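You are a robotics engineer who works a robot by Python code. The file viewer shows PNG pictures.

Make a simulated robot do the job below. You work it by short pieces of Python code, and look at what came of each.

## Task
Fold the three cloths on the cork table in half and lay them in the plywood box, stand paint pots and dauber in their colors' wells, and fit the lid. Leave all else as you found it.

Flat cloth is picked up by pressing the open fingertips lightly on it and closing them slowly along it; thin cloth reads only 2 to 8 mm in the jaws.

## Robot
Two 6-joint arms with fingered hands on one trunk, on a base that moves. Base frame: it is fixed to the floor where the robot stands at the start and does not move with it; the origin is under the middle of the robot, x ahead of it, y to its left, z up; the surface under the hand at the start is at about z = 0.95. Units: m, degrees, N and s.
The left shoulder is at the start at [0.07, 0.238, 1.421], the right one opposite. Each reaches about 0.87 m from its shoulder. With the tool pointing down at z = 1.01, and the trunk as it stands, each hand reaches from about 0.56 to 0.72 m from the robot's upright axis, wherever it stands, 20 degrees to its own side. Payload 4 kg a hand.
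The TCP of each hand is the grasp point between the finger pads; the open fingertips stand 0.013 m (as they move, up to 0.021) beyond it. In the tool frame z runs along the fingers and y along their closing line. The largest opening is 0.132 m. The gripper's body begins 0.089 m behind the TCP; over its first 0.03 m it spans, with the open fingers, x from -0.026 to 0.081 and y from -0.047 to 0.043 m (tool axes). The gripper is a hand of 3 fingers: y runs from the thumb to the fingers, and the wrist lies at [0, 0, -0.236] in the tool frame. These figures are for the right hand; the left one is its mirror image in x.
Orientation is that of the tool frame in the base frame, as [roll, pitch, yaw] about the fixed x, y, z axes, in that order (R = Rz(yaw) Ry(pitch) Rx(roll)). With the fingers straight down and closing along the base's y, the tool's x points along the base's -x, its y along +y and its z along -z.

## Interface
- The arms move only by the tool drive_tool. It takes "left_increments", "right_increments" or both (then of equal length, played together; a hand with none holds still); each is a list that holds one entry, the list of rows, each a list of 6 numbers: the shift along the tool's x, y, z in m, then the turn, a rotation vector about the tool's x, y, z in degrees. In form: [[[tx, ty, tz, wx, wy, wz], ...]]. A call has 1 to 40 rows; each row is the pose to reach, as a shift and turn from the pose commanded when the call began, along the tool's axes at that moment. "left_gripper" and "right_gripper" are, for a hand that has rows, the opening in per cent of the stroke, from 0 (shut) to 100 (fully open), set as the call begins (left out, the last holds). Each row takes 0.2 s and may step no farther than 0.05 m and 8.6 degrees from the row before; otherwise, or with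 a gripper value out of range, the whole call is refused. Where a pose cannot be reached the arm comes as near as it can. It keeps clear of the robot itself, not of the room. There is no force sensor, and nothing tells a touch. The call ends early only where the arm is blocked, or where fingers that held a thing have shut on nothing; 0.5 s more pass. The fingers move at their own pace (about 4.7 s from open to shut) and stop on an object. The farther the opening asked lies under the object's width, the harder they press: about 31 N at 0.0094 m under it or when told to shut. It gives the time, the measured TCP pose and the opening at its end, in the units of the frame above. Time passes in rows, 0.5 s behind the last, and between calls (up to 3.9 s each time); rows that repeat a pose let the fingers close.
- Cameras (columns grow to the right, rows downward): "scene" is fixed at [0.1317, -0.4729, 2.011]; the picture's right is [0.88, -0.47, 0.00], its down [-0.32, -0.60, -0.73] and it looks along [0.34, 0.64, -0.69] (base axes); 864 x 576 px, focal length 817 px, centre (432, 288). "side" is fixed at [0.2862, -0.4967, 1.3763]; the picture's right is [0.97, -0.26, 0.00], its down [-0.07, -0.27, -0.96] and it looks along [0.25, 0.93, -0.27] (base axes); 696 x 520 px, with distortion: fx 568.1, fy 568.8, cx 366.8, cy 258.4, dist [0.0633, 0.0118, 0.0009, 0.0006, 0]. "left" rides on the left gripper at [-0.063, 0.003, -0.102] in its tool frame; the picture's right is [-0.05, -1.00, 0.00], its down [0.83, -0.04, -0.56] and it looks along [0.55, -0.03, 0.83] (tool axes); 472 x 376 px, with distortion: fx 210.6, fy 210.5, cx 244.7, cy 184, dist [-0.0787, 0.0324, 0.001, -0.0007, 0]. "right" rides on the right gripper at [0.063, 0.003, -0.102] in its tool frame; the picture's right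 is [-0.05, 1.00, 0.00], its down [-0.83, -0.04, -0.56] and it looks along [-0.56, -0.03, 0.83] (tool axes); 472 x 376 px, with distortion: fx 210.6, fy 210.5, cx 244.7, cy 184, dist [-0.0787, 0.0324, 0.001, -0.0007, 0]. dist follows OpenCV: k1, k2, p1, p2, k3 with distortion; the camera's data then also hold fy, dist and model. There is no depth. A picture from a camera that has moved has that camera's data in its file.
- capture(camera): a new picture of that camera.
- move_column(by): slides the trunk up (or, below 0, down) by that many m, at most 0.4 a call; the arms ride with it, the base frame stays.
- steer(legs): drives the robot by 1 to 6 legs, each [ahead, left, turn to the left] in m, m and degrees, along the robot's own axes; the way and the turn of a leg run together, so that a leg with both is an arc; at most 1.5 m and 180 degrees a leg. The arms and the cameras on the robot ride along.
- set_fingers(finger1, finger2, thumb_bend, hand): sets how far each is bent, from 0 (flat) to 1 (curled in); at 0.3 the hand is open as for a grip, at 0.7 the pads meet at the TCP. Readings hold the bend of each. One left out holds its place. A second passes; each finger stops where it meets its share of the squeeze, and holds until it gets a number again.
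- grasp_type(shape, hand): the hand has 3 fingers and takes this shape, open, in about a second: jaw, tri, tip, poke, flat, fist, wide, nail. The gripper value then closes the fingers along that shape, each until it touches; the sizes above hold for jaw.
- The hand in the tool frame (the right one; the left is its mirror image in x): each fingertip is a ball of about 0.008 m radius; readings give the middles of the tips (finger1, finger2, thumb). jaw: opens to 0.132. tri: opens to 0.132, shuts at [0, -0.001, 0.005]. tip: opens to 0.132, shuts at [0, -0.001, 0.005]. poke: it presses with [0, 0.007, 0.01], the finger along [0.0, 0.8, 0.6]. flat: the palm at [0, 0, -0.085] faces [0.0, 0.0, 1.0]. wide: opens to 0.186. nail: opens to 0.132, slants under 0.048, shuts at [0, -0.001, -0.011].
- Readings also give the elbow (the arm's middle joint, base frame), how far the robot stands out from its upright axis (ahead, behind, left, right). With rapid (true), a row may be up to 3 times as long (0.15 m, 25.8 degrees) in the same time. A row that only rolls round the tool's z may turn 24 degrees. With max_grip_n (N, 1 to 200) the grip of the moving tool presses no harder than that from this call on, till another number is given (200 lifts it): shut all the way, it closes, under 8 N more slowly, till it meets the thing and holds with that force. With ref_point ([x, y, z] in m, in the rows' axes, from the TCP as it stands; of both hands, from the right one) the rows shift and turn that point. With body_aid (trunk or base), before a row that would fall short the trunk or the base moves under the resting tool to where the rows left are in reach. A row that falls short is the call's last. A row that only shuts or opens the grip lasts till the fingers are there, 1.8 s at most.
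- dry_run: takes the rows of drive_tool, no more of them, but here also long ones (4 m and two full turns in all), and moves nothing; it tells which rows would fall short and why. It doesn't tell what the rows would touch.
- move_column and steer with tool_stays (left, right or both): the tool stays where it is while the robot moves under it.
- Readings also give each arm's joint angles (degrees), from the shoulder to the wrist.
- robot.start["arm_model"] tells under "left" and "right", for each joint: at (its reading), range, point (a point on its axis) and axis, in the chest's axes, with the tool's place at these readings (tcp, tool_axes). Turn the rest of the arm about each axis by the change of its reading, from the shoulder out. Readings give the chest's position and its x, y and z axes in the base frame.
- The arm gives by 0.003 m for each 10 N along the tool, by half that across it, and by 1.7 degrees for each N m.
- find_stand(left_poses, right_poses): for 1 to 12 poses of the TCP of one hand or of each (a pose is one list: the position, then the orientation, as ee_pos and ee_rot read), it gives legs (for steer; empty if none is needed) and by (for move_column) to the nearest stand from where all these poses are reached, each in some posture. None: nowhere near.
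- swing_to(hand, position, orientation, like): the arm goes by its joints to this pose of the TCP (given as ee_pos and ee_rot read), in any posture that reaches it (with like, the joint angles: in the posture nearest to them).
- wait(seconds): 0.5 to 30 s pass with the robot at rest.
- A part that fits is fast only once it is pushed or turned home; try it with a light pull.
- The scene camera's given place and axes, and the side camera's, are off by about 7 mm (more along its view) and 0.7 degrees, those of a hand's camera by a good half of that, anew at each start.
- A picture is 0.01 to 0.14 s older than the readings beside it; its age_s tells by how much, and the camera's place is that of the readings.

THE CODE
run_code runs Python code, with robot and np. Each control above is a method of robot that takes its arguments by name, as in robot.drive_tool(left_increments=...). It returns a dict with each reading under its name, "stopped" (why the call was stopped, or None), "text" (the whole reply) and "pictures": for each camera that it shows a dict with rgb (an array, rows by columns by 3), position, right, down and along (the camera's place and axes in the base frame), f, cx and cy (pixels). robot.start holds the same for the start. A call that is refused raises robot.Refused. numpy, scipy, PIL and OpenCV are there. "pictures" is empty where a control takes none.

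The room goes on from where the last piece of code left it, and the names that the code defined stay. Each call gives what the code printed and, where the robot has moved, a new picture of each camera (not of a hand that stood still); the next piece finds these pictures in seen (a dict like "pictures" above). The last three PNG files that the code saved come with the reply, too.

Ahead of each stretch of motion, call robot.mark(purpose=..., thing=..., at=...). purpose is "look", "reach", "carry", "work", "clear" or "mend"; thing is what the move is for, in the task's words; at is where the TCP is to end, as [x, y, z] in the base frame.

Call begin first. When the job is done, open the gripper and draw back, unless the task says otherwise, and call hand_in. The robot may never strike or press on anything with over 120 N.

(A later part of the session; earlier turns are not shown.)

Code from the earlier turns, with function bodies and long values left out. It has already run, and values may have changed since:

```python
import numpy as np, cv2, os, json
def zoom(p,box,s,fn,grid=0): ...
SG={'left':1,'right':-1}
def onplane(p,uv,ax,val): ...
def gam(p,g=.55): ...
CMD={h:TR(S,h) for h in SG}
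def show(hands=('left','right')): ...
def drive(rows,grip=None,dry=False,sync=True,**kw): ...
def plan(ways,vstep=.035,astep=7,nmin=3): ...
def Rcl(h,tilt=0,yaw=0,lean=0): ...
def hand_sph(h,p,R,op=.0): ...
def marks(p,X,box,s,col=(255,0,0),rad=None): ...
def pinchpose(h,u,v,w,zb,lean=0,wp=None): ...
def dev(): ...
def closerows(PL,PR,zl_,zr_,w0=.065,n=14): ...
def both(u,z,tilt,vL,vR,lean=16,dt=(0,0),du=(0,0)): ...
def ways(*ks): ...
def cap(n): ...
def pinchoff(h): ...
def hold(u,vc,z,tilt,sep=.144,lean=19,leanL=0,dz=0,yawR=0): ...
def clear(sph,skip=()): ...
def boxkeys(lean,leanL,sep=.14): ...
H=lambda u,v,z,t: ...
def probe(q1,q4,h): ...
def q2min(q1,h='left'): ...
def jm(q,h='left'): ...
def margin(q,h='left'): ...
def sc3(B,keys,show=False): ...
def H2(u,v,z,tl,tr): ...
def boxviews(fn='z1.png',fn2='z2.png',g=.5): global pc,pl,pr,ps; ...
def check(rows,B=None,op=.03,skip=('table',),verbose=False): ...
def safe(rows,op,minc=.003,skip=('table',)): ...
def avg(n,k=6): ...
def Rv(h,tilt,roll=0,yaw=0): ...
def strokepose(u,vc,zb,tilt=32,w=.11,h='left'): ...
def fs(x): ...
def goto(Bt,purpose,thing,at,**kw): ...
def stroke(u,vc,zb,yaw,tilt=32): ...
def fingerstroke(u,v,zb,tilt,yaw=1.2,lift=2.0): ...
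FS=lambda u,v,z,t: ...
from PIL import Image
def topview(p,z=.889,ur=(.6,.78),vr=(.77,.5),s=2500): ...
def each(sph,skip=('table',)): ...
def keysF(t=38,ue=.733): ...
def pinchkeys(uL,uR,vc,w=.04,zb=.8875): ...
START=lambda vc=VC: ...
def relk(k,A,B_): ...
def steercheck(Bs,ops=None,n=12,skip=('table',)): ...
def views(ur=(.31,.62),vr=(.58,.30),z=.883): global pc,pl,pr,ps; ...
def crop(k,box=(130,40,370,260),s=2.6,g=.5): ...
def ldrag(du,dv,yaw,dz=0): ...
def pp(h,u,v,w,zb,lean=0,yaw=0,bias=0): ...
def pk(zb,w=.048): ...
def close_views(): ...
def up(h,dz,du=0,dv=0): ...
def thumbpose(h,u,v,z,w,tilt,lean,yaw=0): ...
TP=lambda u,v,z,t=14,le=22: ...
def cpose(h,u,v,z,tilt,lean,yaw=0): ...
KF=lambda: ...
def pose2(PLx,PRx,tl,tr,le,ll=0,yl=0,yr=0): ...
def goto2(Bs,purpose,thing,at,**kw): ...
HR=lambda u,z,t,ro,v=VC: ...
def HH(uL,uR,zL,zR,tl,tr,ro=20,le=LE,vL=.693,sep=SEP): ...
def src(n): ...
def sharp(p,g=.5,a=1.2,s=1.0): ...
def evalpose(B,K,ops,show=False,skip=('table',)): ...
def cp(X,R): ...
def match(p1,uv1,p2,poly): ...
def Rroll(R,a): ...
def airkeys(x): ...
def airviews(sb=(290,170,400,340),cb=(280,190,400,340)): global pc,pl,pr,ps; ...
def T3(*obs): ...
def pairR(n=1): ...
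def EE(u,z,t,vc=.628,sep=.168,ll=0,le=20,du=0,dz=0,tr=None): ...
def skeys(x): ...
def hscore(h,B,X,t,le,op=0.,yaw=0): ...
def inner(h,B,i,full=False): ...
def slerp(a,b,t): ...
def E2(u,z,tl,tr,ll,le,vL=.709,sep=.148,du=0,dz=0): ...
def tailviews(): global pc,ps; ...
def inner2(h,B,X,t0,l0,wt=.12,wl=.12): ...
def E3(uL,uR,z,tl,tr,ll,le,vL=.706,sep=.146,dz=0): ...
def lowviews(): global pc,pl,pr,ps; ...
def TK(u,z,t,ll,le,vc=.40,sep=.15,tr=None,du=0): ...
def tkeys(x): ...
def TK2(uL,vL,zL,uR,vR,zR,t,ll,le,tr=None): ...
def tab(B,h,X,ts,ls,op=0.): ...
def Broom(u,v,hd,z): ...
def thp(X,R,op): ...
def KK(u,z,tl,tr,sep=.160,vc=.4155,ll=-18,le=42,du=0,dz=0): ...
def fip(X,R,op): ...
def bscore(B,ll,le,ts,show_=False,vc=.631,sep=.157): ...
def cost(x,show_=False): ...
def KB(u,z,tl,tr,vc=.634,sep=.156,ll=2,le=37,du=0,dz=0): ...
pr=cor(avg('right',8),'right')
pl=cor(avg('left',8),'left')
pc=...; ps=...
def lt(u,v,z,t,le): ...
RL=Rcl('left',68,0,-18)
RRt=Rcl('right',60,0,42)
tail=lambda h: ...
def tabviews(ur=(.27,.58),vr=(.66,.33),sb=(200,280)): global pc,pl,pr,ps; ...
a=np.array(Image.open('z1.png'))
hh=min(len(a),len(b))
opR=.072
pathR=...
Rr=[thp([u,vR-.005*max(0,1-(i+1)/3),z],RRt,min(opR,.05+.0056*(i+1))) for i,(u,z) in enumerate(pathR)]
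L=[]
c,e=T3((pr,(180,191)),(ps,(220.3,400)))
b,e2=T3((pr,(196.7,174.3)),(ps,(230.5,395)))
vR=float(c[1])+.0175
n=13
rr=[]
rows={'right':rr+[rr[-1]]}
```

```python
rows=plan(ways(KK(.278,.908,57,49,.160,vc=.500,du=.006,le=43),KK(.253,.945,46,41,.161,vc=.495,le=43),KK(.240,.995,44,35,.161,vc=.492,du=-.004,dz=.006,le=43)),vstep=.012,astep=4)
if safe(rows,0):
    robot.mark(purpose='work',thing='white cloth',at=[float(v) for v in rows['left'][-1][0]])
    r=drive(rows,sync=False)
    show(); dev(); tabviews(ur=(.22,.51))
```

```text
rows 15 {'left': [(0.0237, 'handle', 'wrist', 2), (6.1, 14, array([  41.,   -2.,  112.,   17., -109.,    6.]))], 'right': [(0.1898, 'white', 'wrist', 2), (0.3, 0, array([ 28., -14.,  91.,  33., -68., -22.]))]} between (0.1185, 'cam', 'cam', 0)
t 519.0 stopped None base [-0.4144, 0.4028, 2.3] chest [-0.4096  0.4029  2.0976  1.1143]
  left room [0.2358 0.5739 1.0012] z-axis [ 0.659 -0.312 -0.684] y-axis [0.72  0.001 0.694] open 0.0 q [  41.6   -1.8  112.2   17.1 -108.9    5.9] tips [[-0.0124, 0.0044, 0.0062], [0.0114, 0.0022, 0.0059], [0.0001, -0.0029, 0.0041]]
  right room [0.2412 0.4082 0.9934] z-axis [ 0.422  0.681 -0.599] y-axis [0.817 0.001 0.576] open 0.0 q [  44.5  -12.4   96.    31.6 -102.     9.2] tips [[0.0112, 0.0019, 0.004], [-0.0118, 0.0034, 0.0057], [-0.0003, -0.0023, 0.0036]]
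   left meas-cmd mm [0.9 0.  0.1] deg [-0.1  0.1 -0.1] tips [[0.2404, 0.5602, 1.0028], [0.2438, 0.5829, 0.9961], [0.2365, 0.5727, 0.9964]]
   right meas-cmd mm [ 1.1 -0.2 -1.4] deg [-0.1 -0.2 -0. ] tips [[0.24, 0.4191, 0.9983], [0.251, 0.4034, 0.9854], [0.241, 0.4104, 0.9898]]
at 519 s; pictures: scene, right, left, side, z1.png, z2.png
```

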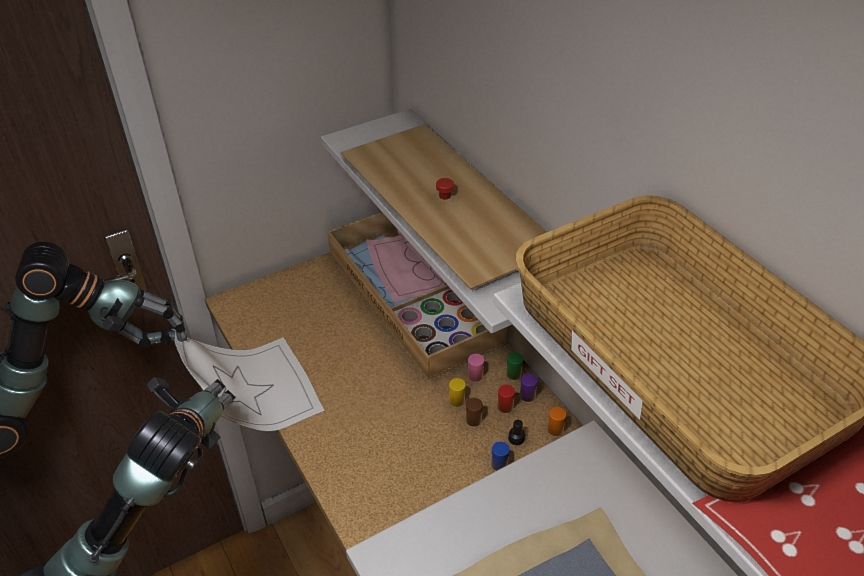

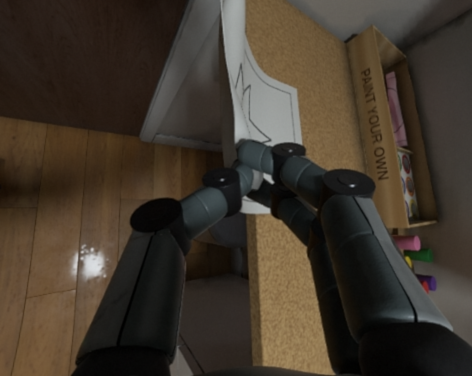

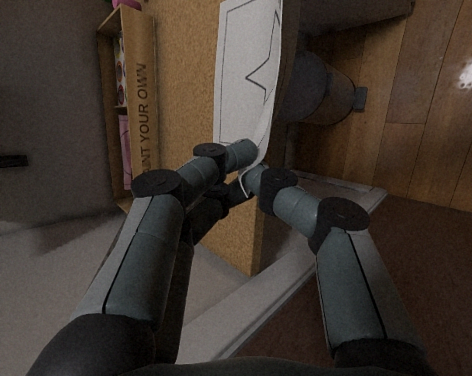

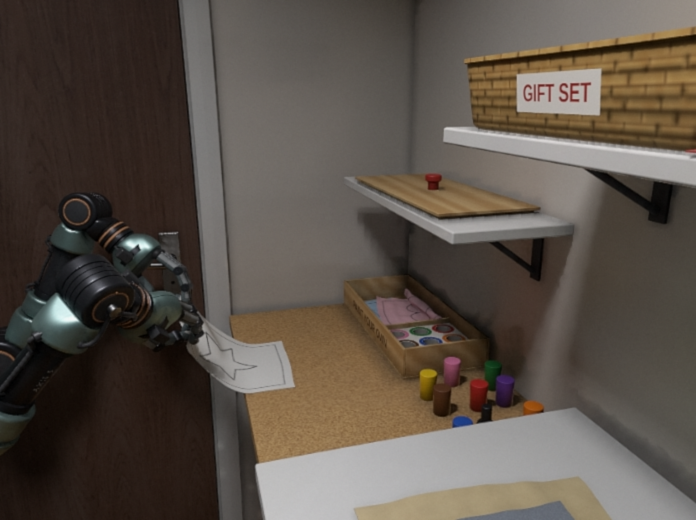

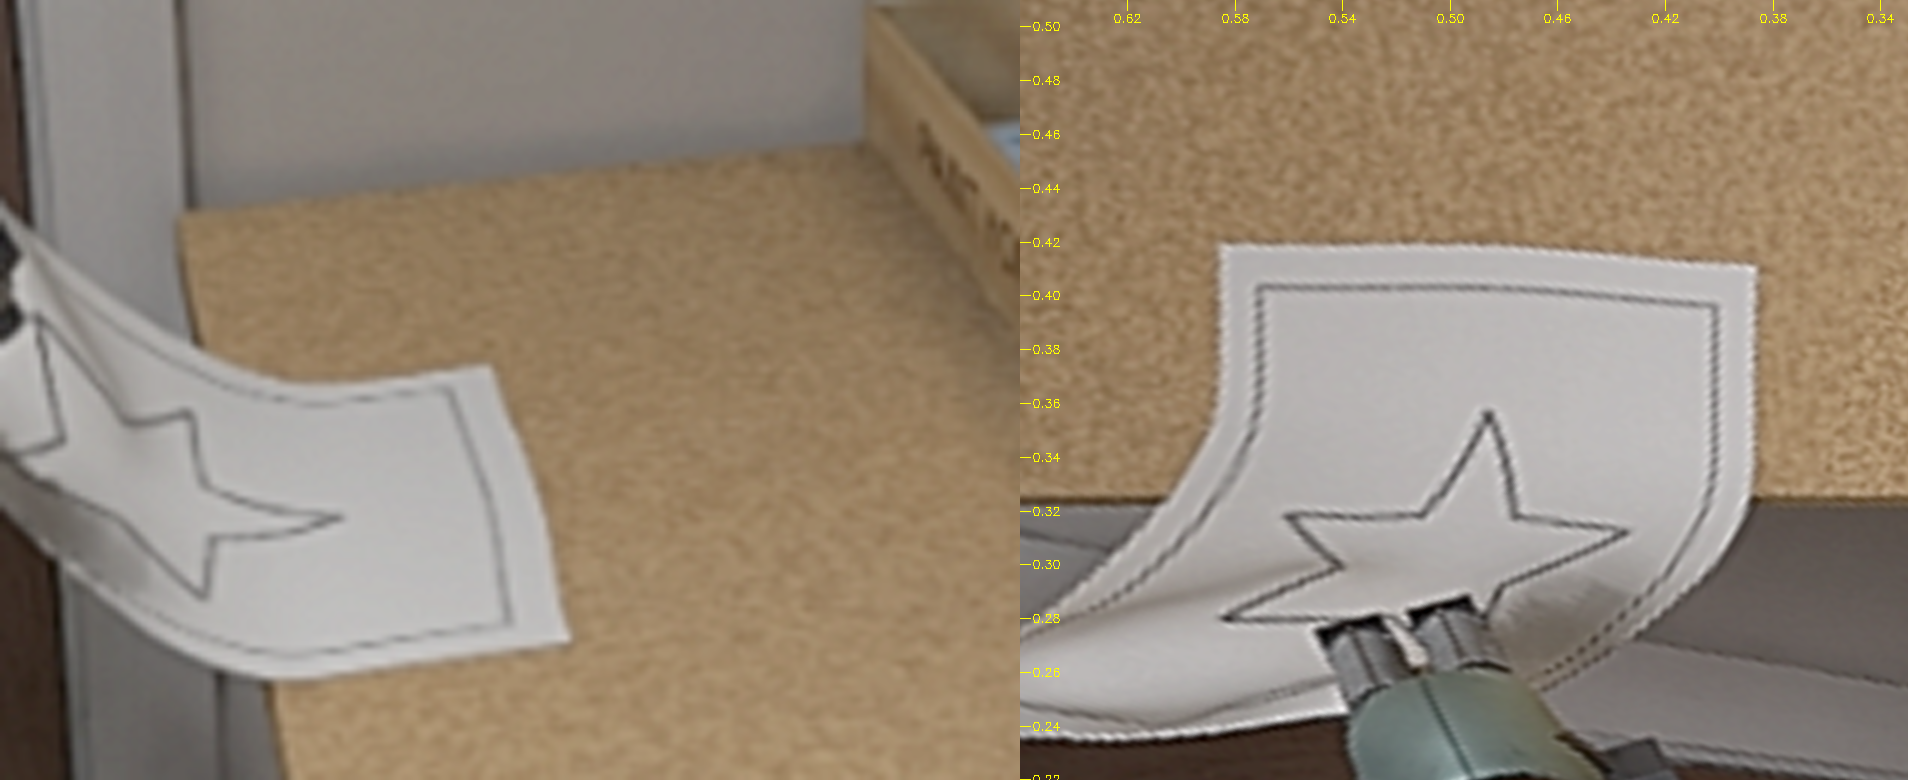

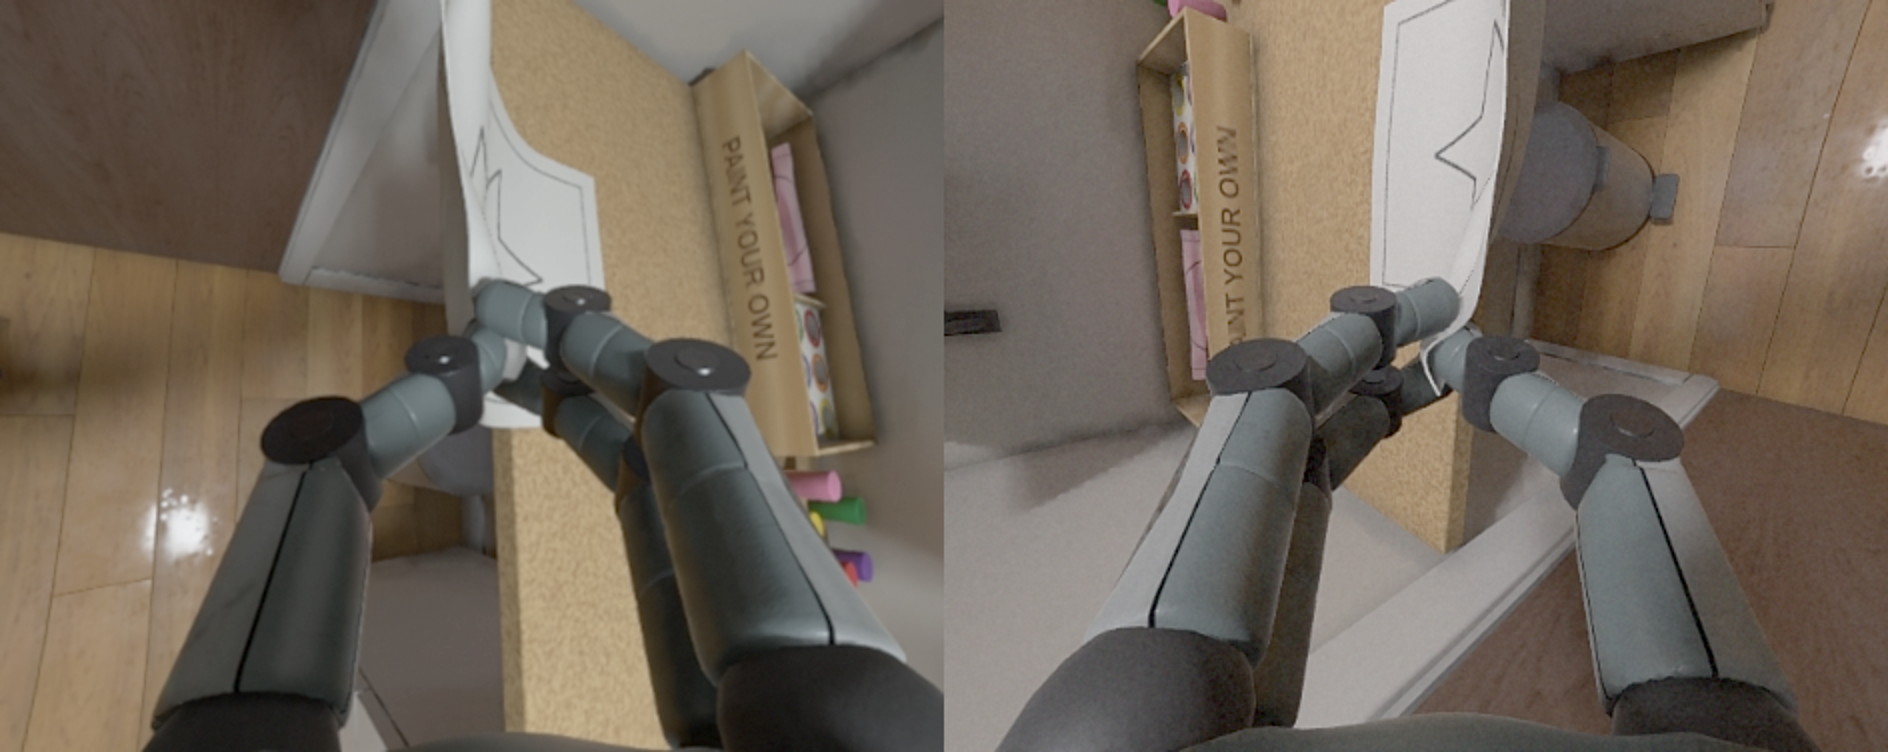

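```python
ks=[KK(.268,1.0,40,35,.161,vc=.490,le=43),KK(.310,.985,36,34,.161,vc=.488),KK(.348,.955,33,32,.162,vc=.487),KK(.374,.920,28,29,.163,vc=.486,du=.002),KK(.384,.907,25,27,.164,vc=.486,du=.003,dz=-.001)]
rows=plan(ways(*ks),vstep=.012,astep=4)
if safe(rows,0,skip=()):
    robot.mark(purpose='work',thing='white cloth',at=[float(v) for v in rows['left'][-1][0]])
    r=drive(rows,sync=False)
    show(); dev(); tabviews(ur=(.22,.51))
```

```text
rows 19 {'left': [(0.012, 'table', 'tip', 18), (5.9, 1, array([  43.,   -2.,  110.,   17., -109.,    6.]))], 'right': [(0.0128, 'table', 'tip', 18), (7.2, 0, array([  45.,  -12.,   96.,   32., -102.,   10.]))]} between (0.1201, 'cam', 'cam', 7)
t 524.1 stopped None base [-0.4144, 0.4028, 2.3] chest [-0.4086  0.4029  2.0976  1.1143]
  left room [0.3847 0.5695 0.9101] z-axis [ 0.401 -0.309 -0.863] y-axis [0.907 0.002 0.421] open 0.0 q [ 67.8  -1.1  45.3  17.  -87.6   0.5] tips [[-0.0124, 0.0044, 0.0062], [0.0114, 0.0022, 0.0059], [0.0002, -0.0021, 0.0038]]
  right room [0.3815 0.4012 0.91  ] z-axis [ 0.34   0.667 -0.663] y-axis [ 0.891 -0.002  0.454] open 0.0 q [ 70.3  -6.2  31.3  38.9 -75.   -6.6] tips [[0.0112, 0.0019, 0.004], [-0.0118, 0.0034, 0.0057], [-0.0003, -0.0023, 0.0036]]
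   left meas-cmd mm [ 1.   0.1 -0.4] deg [-0.   0.1  0.1] tips [[0.3896, 0.5558, 0.9101], [0.3905, 0.5785, 0.9027], [0.3843, 0.5685, 0.9059]]
   right meas-cmd mm [ 0.6  0.3 -0.5] deg [-0.1 -0.  -0.2] tips [[0.3812, 0.4122, 0.9149], [0.3901, 0.3962, 0.9007], [0.3808, 0.4034, 0.9064]]
at 525 s; pictures: scene, right, left, side, z1.png, z2.png
```

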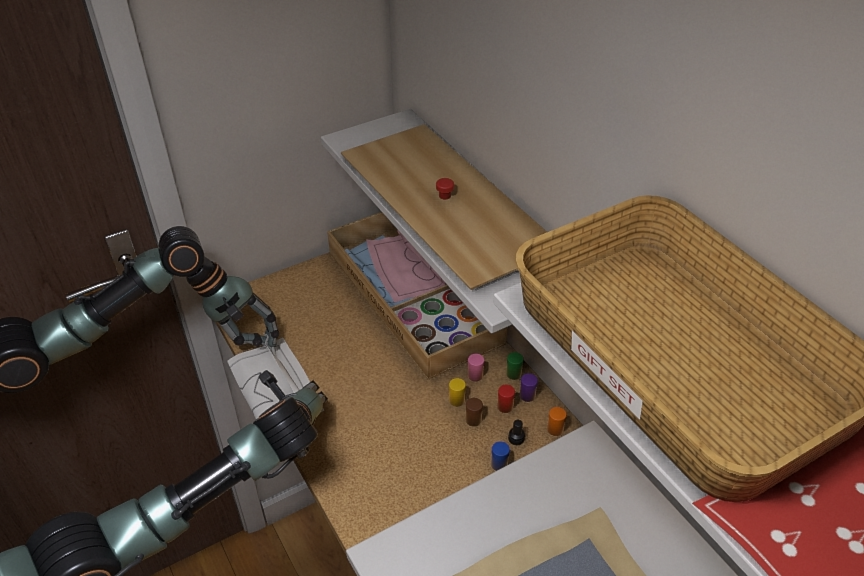

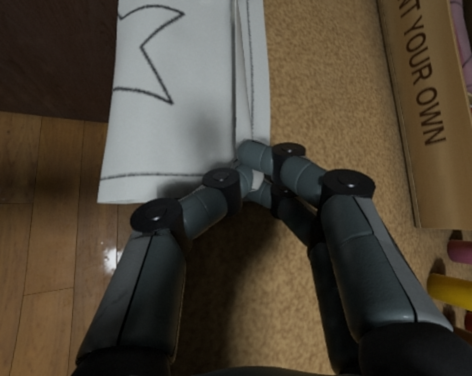

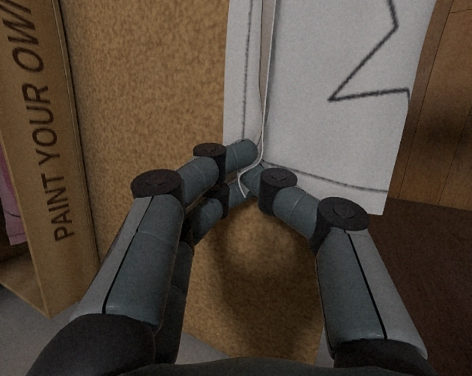

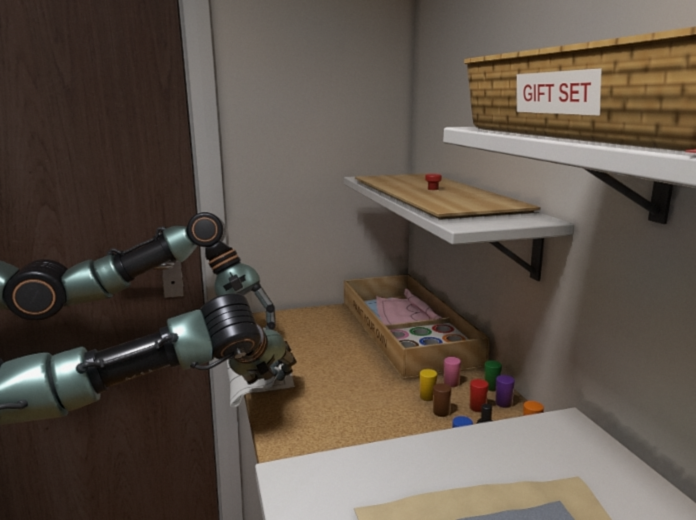

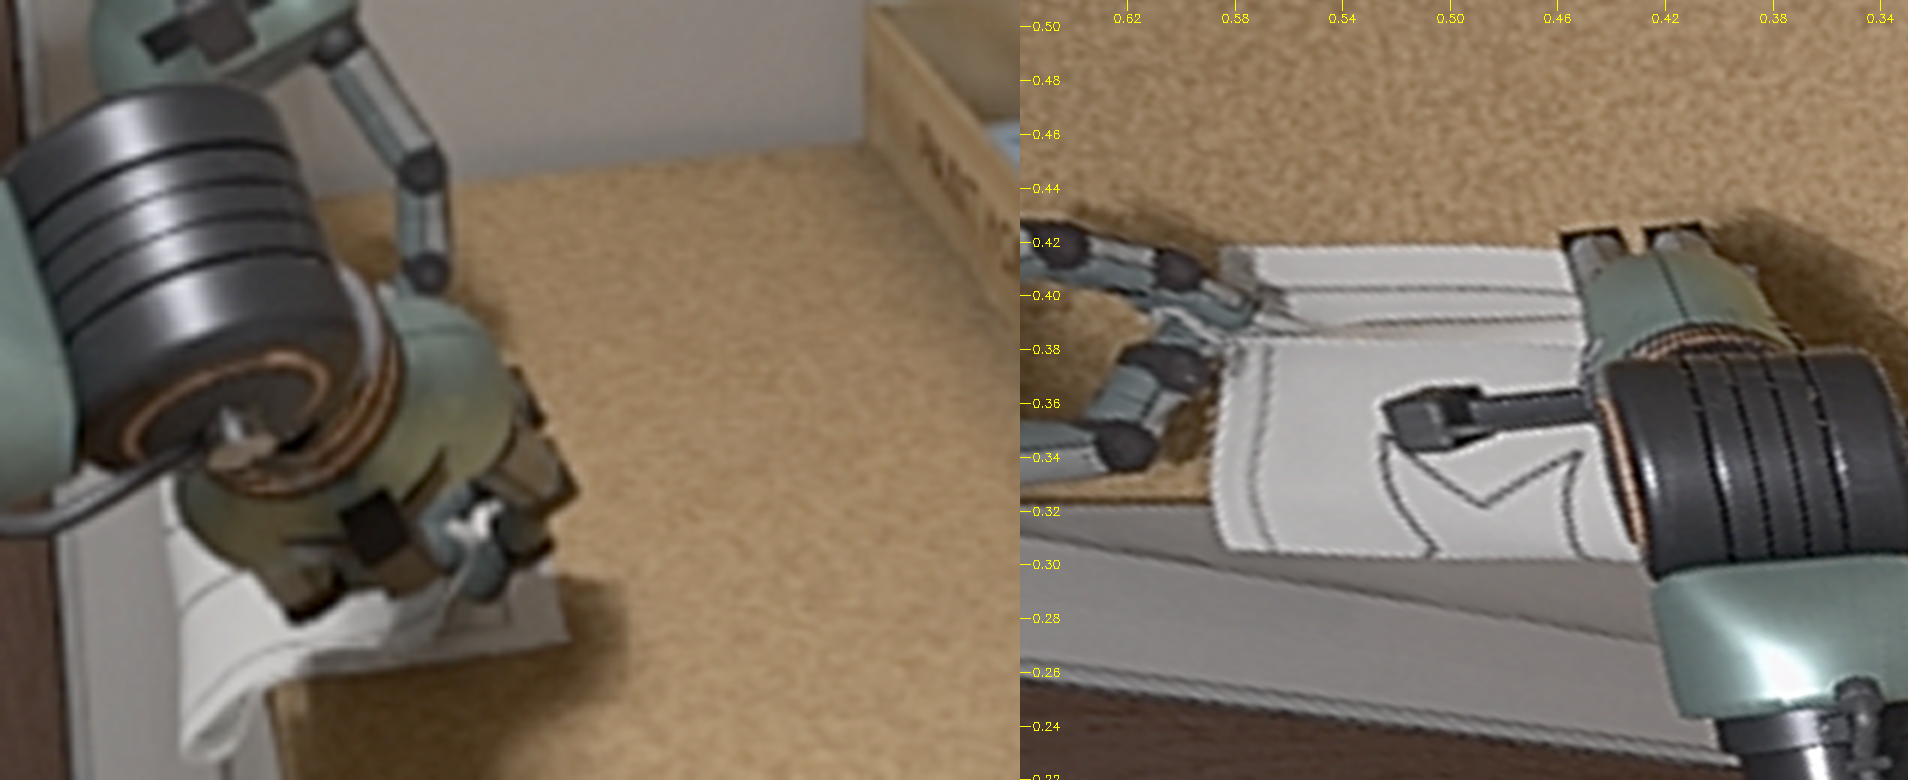

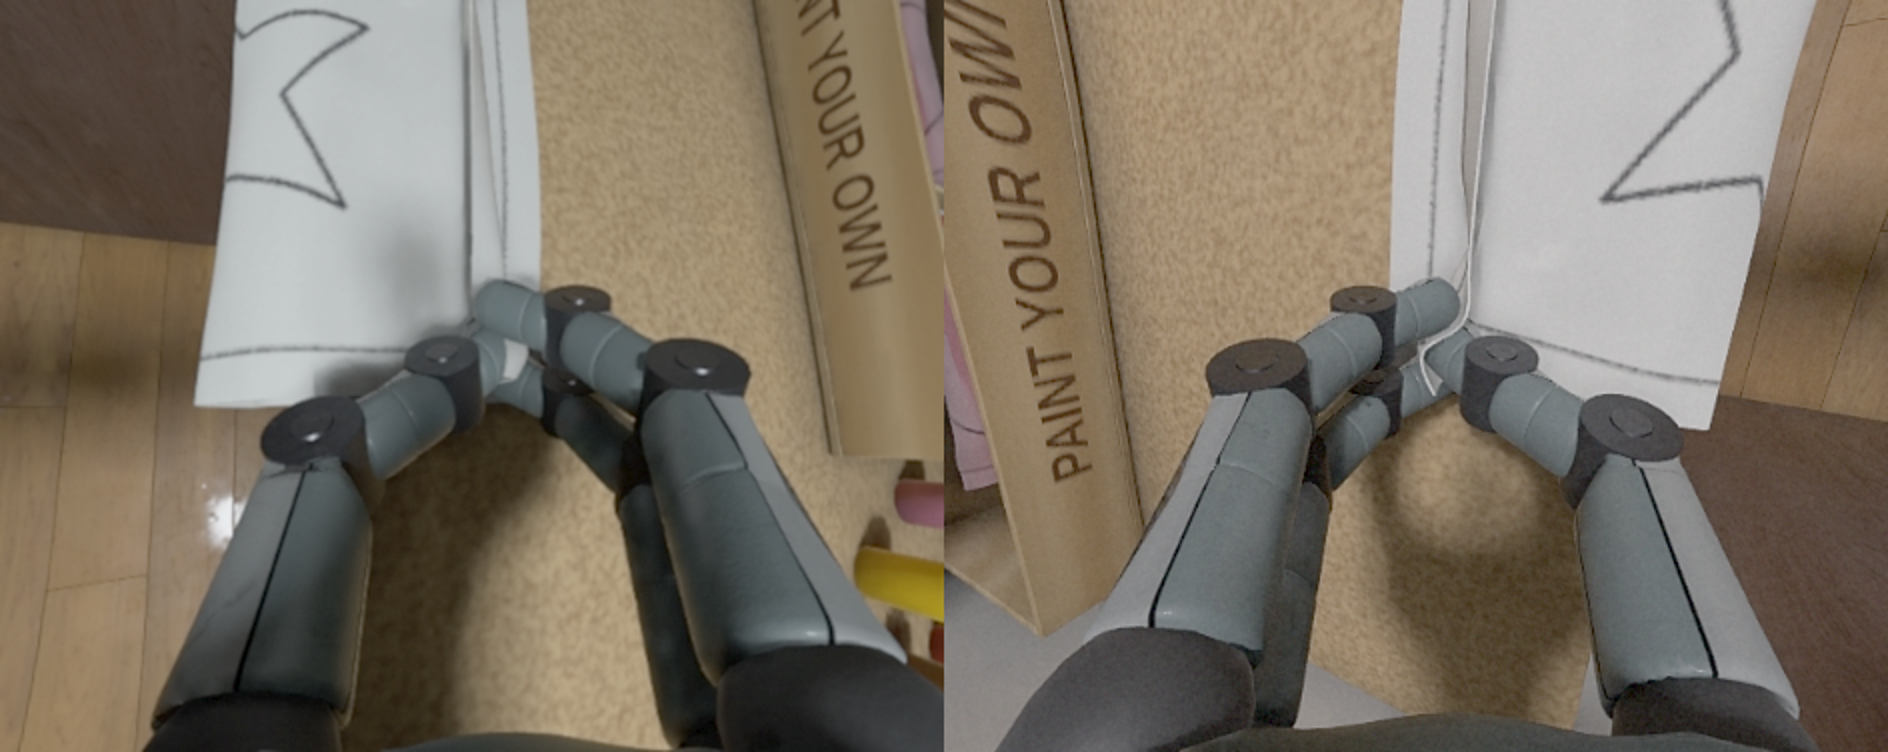

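```python
ks=[KK(.3855,.910,26,28,sep=.164,vc=.486,du=.003,dz=-.001),KK(.406,.922,33,36,sep=.166,vc=.486,du=.003),KK(.392,.955,37,38,sep=.168,vc=.486,ll=-14,le=40),
    KK(.32,.952,42,42,sep=.166,vc=.486,ll=-8,le=38),KK(.278,.900,45,45,sep=.162,vc=.486,ll=-7,le=39)]
r0=plan(ways(ks[0]),nmin=3)
sv=dict(CMD)
for h in SG: CMD[h]=ks[0][h]
r1=plan(ways(*ks[1:3]),vstep=.009,astep=4)
for h in SG: CMD[h]=ks[2][h]
r2=plan(ways(*ks[3:]),vstep=.022,astep=5)
CMD.update(sv)
rows={h:r0[h]+r1[h]+r2[h] for h in SG}
if safe(rows,.045,skip=(),minc=-.003):
    robot.mark(purpose='reach',thing='white cloth',at=[float(v) for v in rows['left'][-1][0]])
    r=drive(rows,grip={'left':.05,'right':.05},sync=False)
    show(); tabviews(ur=(.22,.51))
```

```text
rows 23 {'left': [(0.0031, 'table', 'tip', 0), (1.8, 22, array([ 31., -13., 105.,  -5., -91.,  -3.]))], 'right': [(0.0032, 'table', 'tip', 0), (3.0, 22, array([ 33., -13.,  93.,  27., -84.,  -6.]))]} between (0.0913, 'cam', 'cam', 21)
t 530.7 stopped None base [-0.4144, 0.4028, 2.3] chest [-0.4097  0.4027  2.0976  1.1143]
  left room [0.2756 0.5673 0.9028] z-axis [ 0.7   -0.122 -0.703] y-axis [ 0.708 -0.004  0.706] open 0.051 q [ 31.9 -12.4 104.3  -5.3 -91.1  -2.9] tips [[-0.0124, 0.033, 0.0054], [0.0116, 0.0339, 0.0046], [0.0003, -0.0344, 0.005]]
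  right room [0.2762 0.4013 0.9018] z-axis [ 0.548  0.628 -0.553] y-axis [0.709 0.002 0.705] open 0.0512 q [ 33.8 -12.7  92.5  26.9 -83.8  -6.2] tips [[0.0114, 0.0333, 0.0051], [-0.0124, 0.0334, 0.0054], [-0.0004, -0.0343, 0.0049]]
at 531 s; pictures: scene, right, left, side, z1.png, z2.png
```

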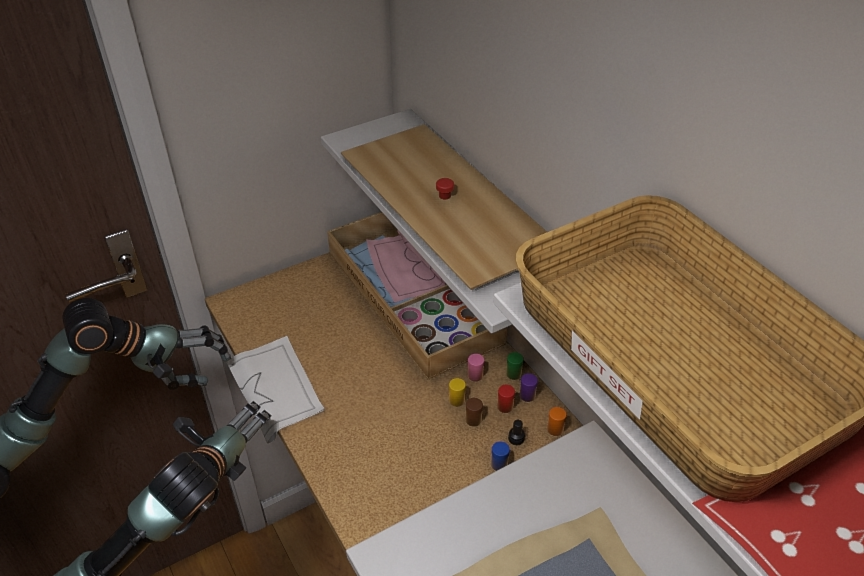

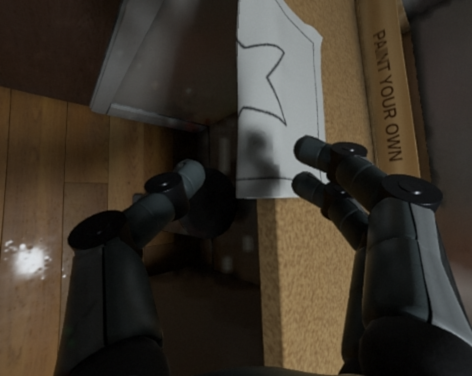

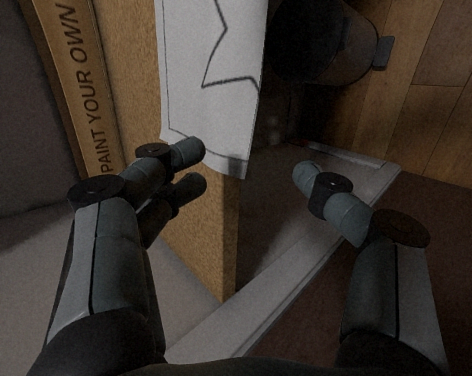

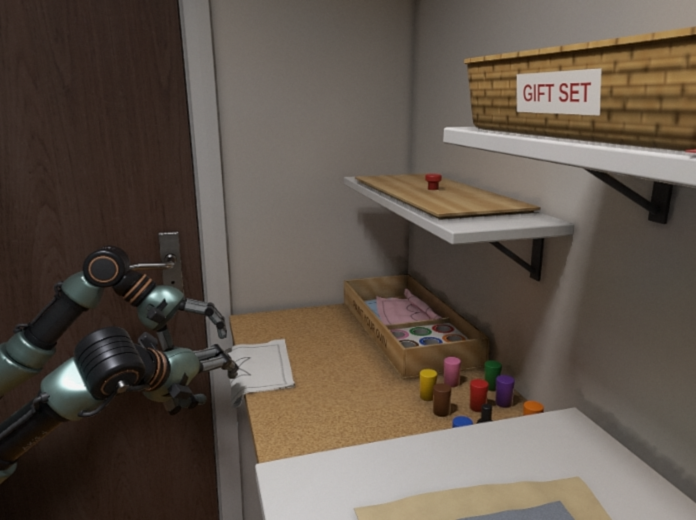

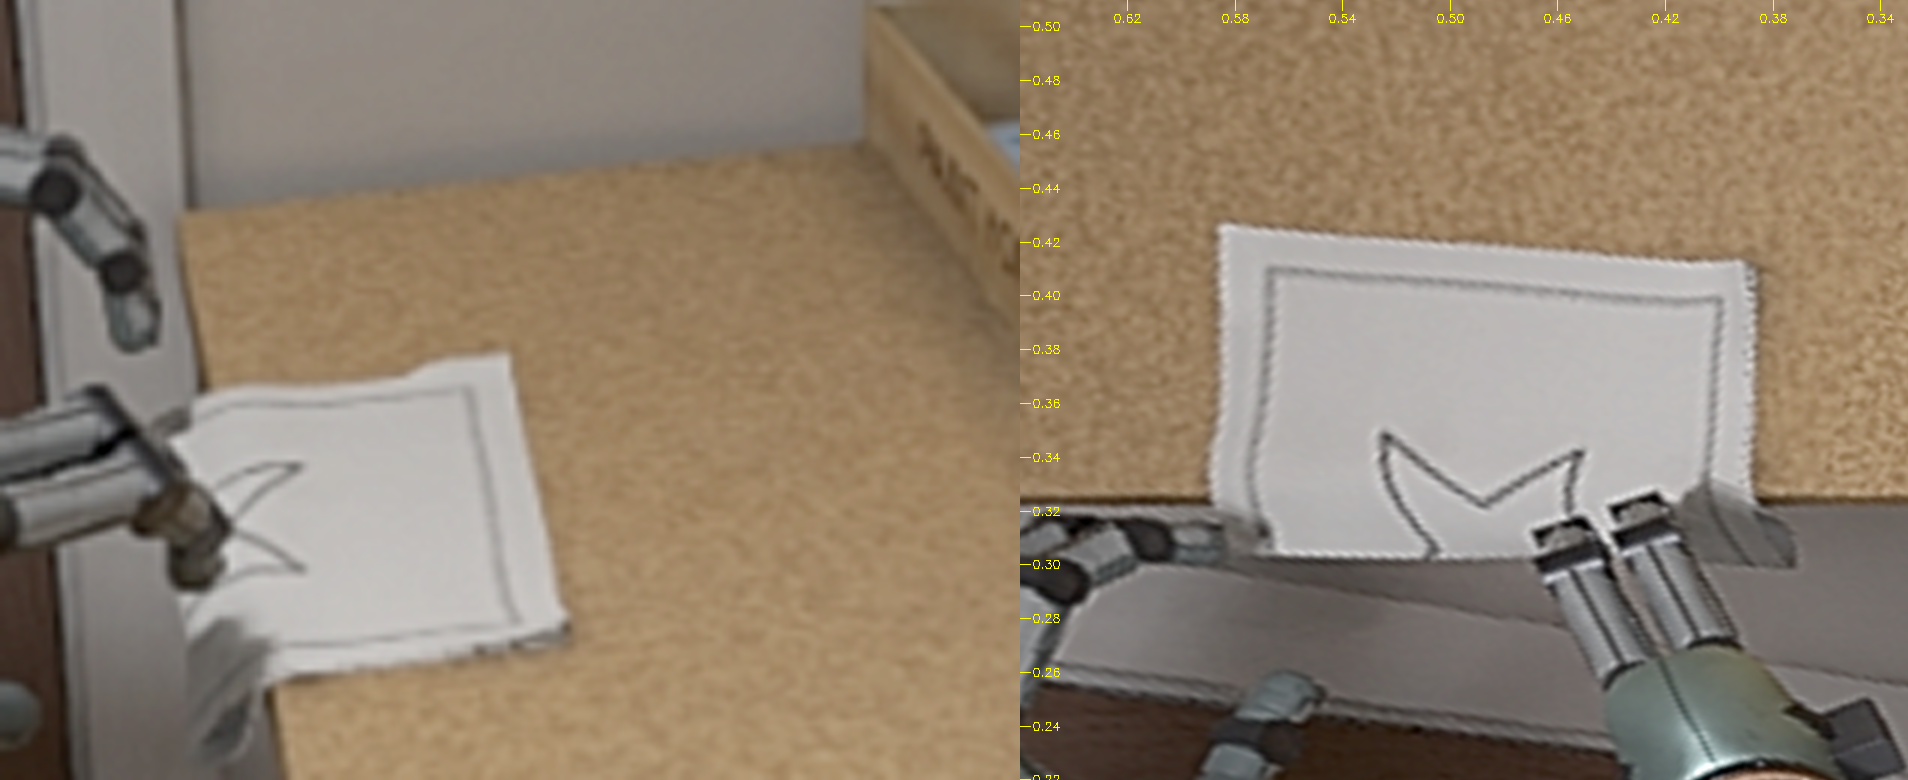

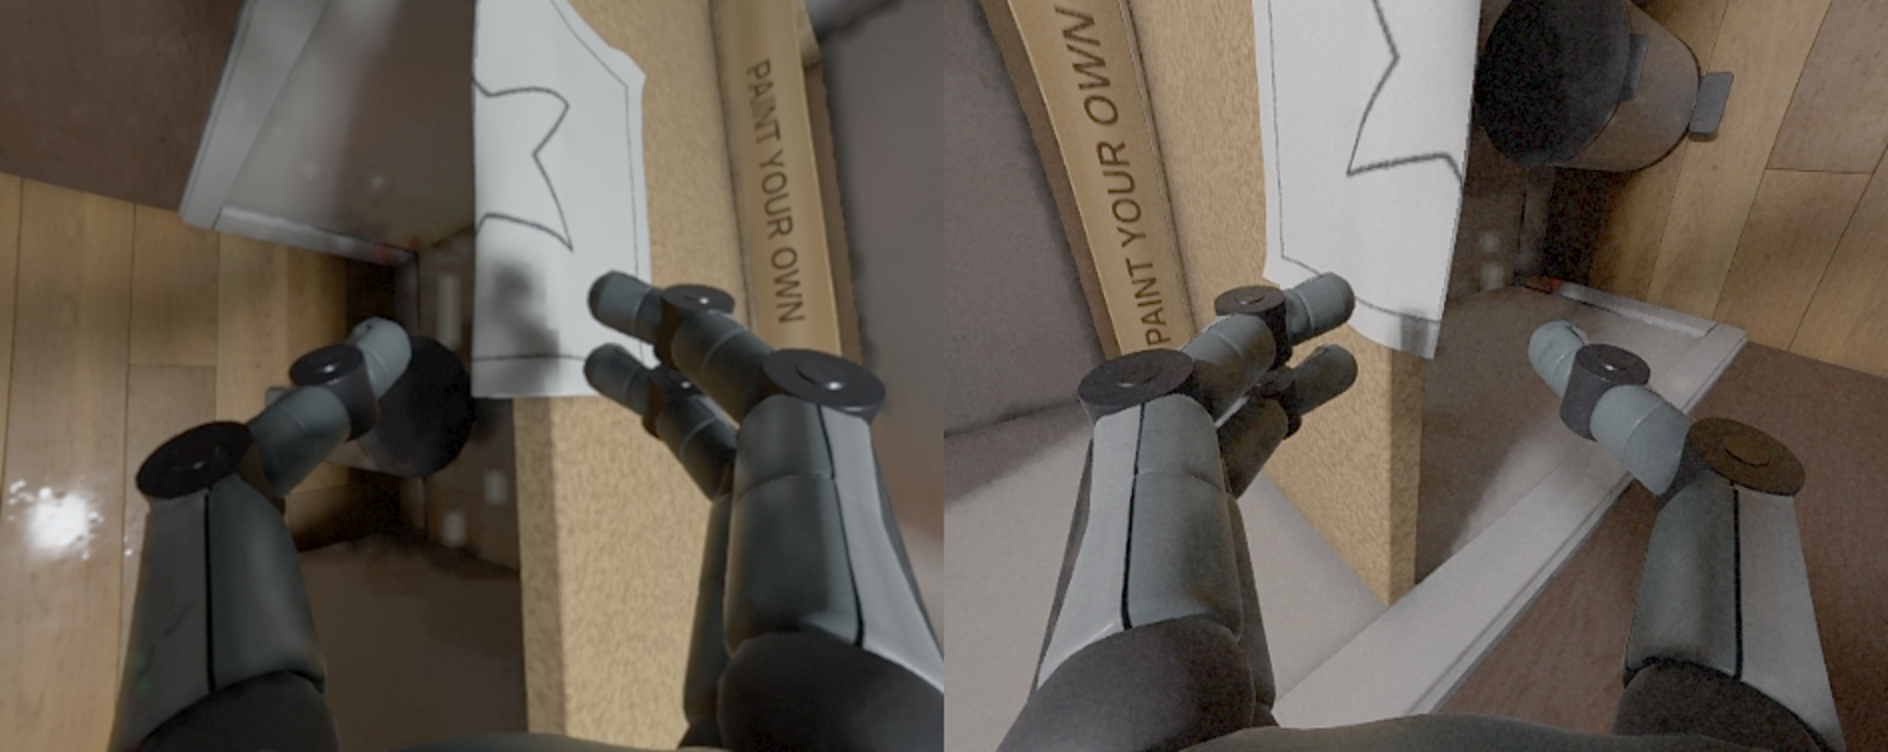

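```python
zoom(sharp(ps,.6,.7),(220,335,270,415),11,'z1.png',5)
zoom(sharp(pc,.6,.7),(220,345,300,445),8.8,'z2.png',5)
a=np.array(Image.open('z1.png')); b=np.array(Image.open('z2.png')); hh=min(len(a),len(b)); Image.fromarray(np.hstack([a[:hh],b[:hh]])).save('z1.png')
for uv in [(230.7,402),(232,405.5),(236,406),(240,402),(242,396)]: print(uv,onplane(ps,uv,1,.387).round(4))
polyL=[(245,179),(248,160),(254,120),(259,85),(264,40),(268,0)]
for uv in [(228,362),(231,369),(237,382),(243,393),(248,402)]: print(uv,match(pc,uv,pl,polyL))
```

```text
(230.7, 402) [0.3023 0.387  0.872 ]
(232, 405.5) [0.3041 0.387  0.8651]
(236, 406) [0.3106 0.387  0.8629]
(240, 402) [0.3176 0.387  0.8693]
(242, 396) [0.3215 0.387  0.88  ]
(228, 362) (np.float64(0.2), array([0.3096, 0.5924, 0.868 ]), array([245., 178.]))
(231, 369) (np.float64(0.0), array([0.3084, 0.5743, 0.8669]), array([248., 157.]))
(237, 382) (np.float64(0.0), array([0.307 , 0.5408, 0.8646]), array([255., 114.]))
(243, 393) (np.float64(0.2), array([0.3074, 0.513 , 0.8618]), array([260.,  73.]))
(248, 402) (np.float64(0.1), array([0.3079, 0.4907, 0.8598]), array([264.,  36.]))
at 531 s; pictures: z2.png, z1.png
```

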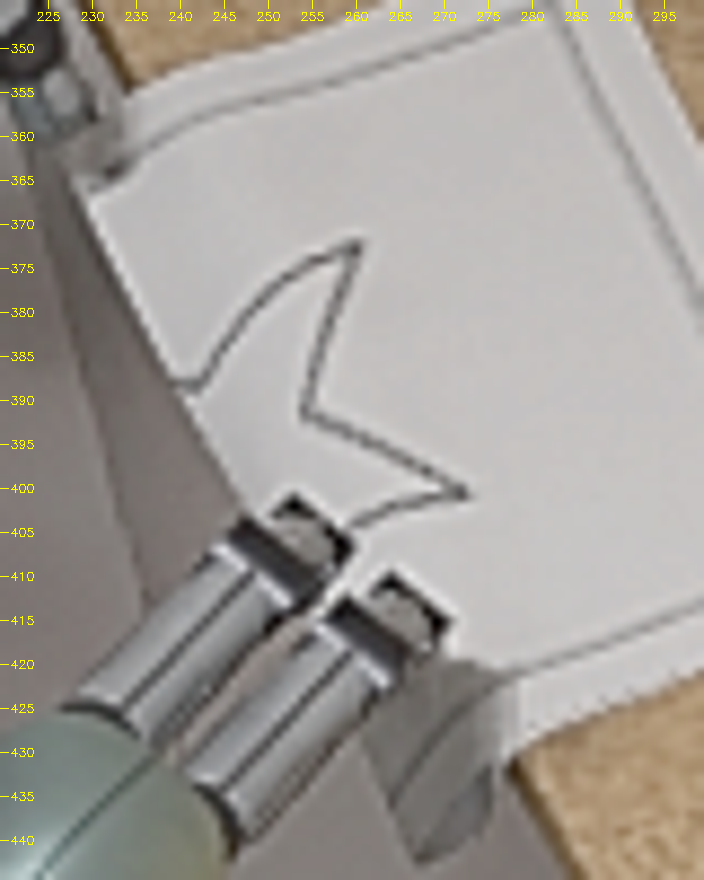

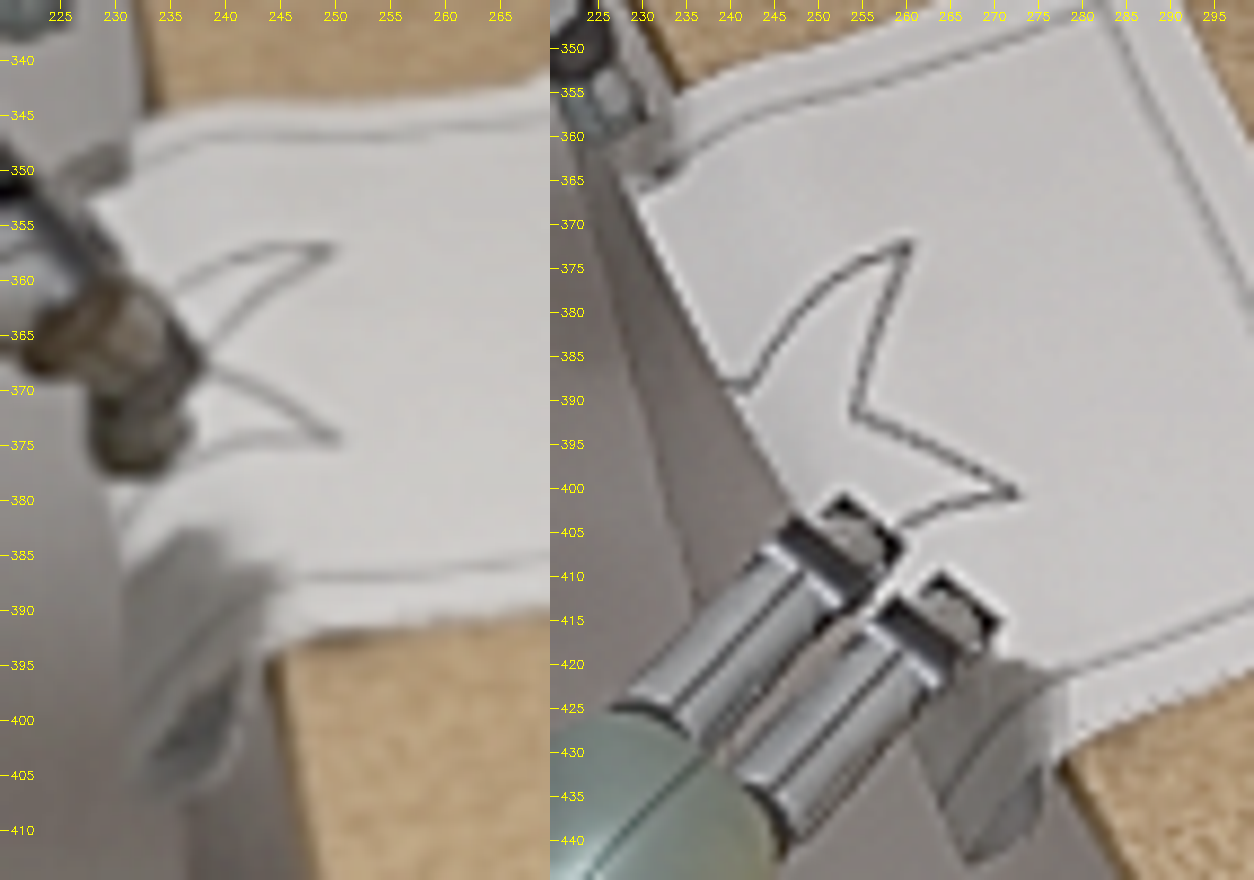

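```python
RL=Rcl('left',46,0,-5); RRt=Rcl('right',46,0,38); op=.064
vL,vR=.569,.407
pathL=[(.272,.858),(.292,.849),(.306,.8475),(.3155,.8495),(.3145,.854),(.311,.860),(.307,.8665)]
pathR=[(.272,.855),(.290,.845),(.305,.843),(.3165,.846),(.3135,.8505),(.307,.856),(.301,.864)]
W={'left':[thp([u,vL,z],RL,op) for u,z in pathL],'right':[thp([u,vR,z],RRt,op) for u,z in pathR]}
r1=plan({h:W[h][:3] for h in SG},vstep=.012,astep=3)
rows={h:r1[h]+[W[h][3]]*2+W[h][4:] for h in SG}
check(rows,op=op,skip=())
if safe(rows,op):
    robot.mark(purpose='reach',thing='white cloth',at=[float(v) for v in rows['left'][-1][0]])
    r=drive(rows,grip={'left':op,'right':op},sync=False)
    show(); tabviews(ur=(.22,.51))
```

```text
rows 14 {'left': [(-0.0011, 'table', 'tip', 11), (1.7, 1, array([ 32., -13., 103.,  -6., -89.,  -3.]))], 'right': [(0.0016, 'table', 'tip', 11), (3.1, 0, array([ 33., -13.,  92.,  27., -83.,  -6.]))]} between (0.0847, 'cam', 'cam', 9)
  rows 14 {'left': [(0.0629, 'door', 'sh', 0), (1.7, 1, array([ 32., -13., 103.,  -6., -89.,  -3.]))], 'right': [(0.1485, 'white', 'wrist', 9), (3.1, 0, array([ 33., -13.,  92.,  27., -83.,  -6.]))]} between (0.0847, 'cam', 'cam', 9)
t 534.0 stopped None base [-0.4144, 0.4028, 2.3] chest [-0.4096  0.4028  2.0976  1.1143]
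  left room [0.3326 0.5692 0.898 ] z-axis [ 0.715 -0.09  -0.693] y-axis [0.696 0.    0.718] open 0.0637 q [ 39.  -10.5  90.   -5.5 -82.9  -0.4] tips [[-0.0123, 0.0397, 0.0048], [0.0121, 0.0397, 0.0049], [0.0006, -0.041, 0.005]]
  right room [0.3271 0.4045 0.8951] z-axis [ 0.563  0.616 -0.55 ] y-axis [0.697 0.003 0.717] open 0.0637 q [ 41.1 -11.2  78.4  28.  -76.   -8.8] tips [[0.012, 0.0406, 0.0056], [-0.0124, 0.0394, 0.005], [-0.0003, -0.0406, 0.0031]]
at 534 s; pictures: scene, right, left, side, z1.png, z2.png
```

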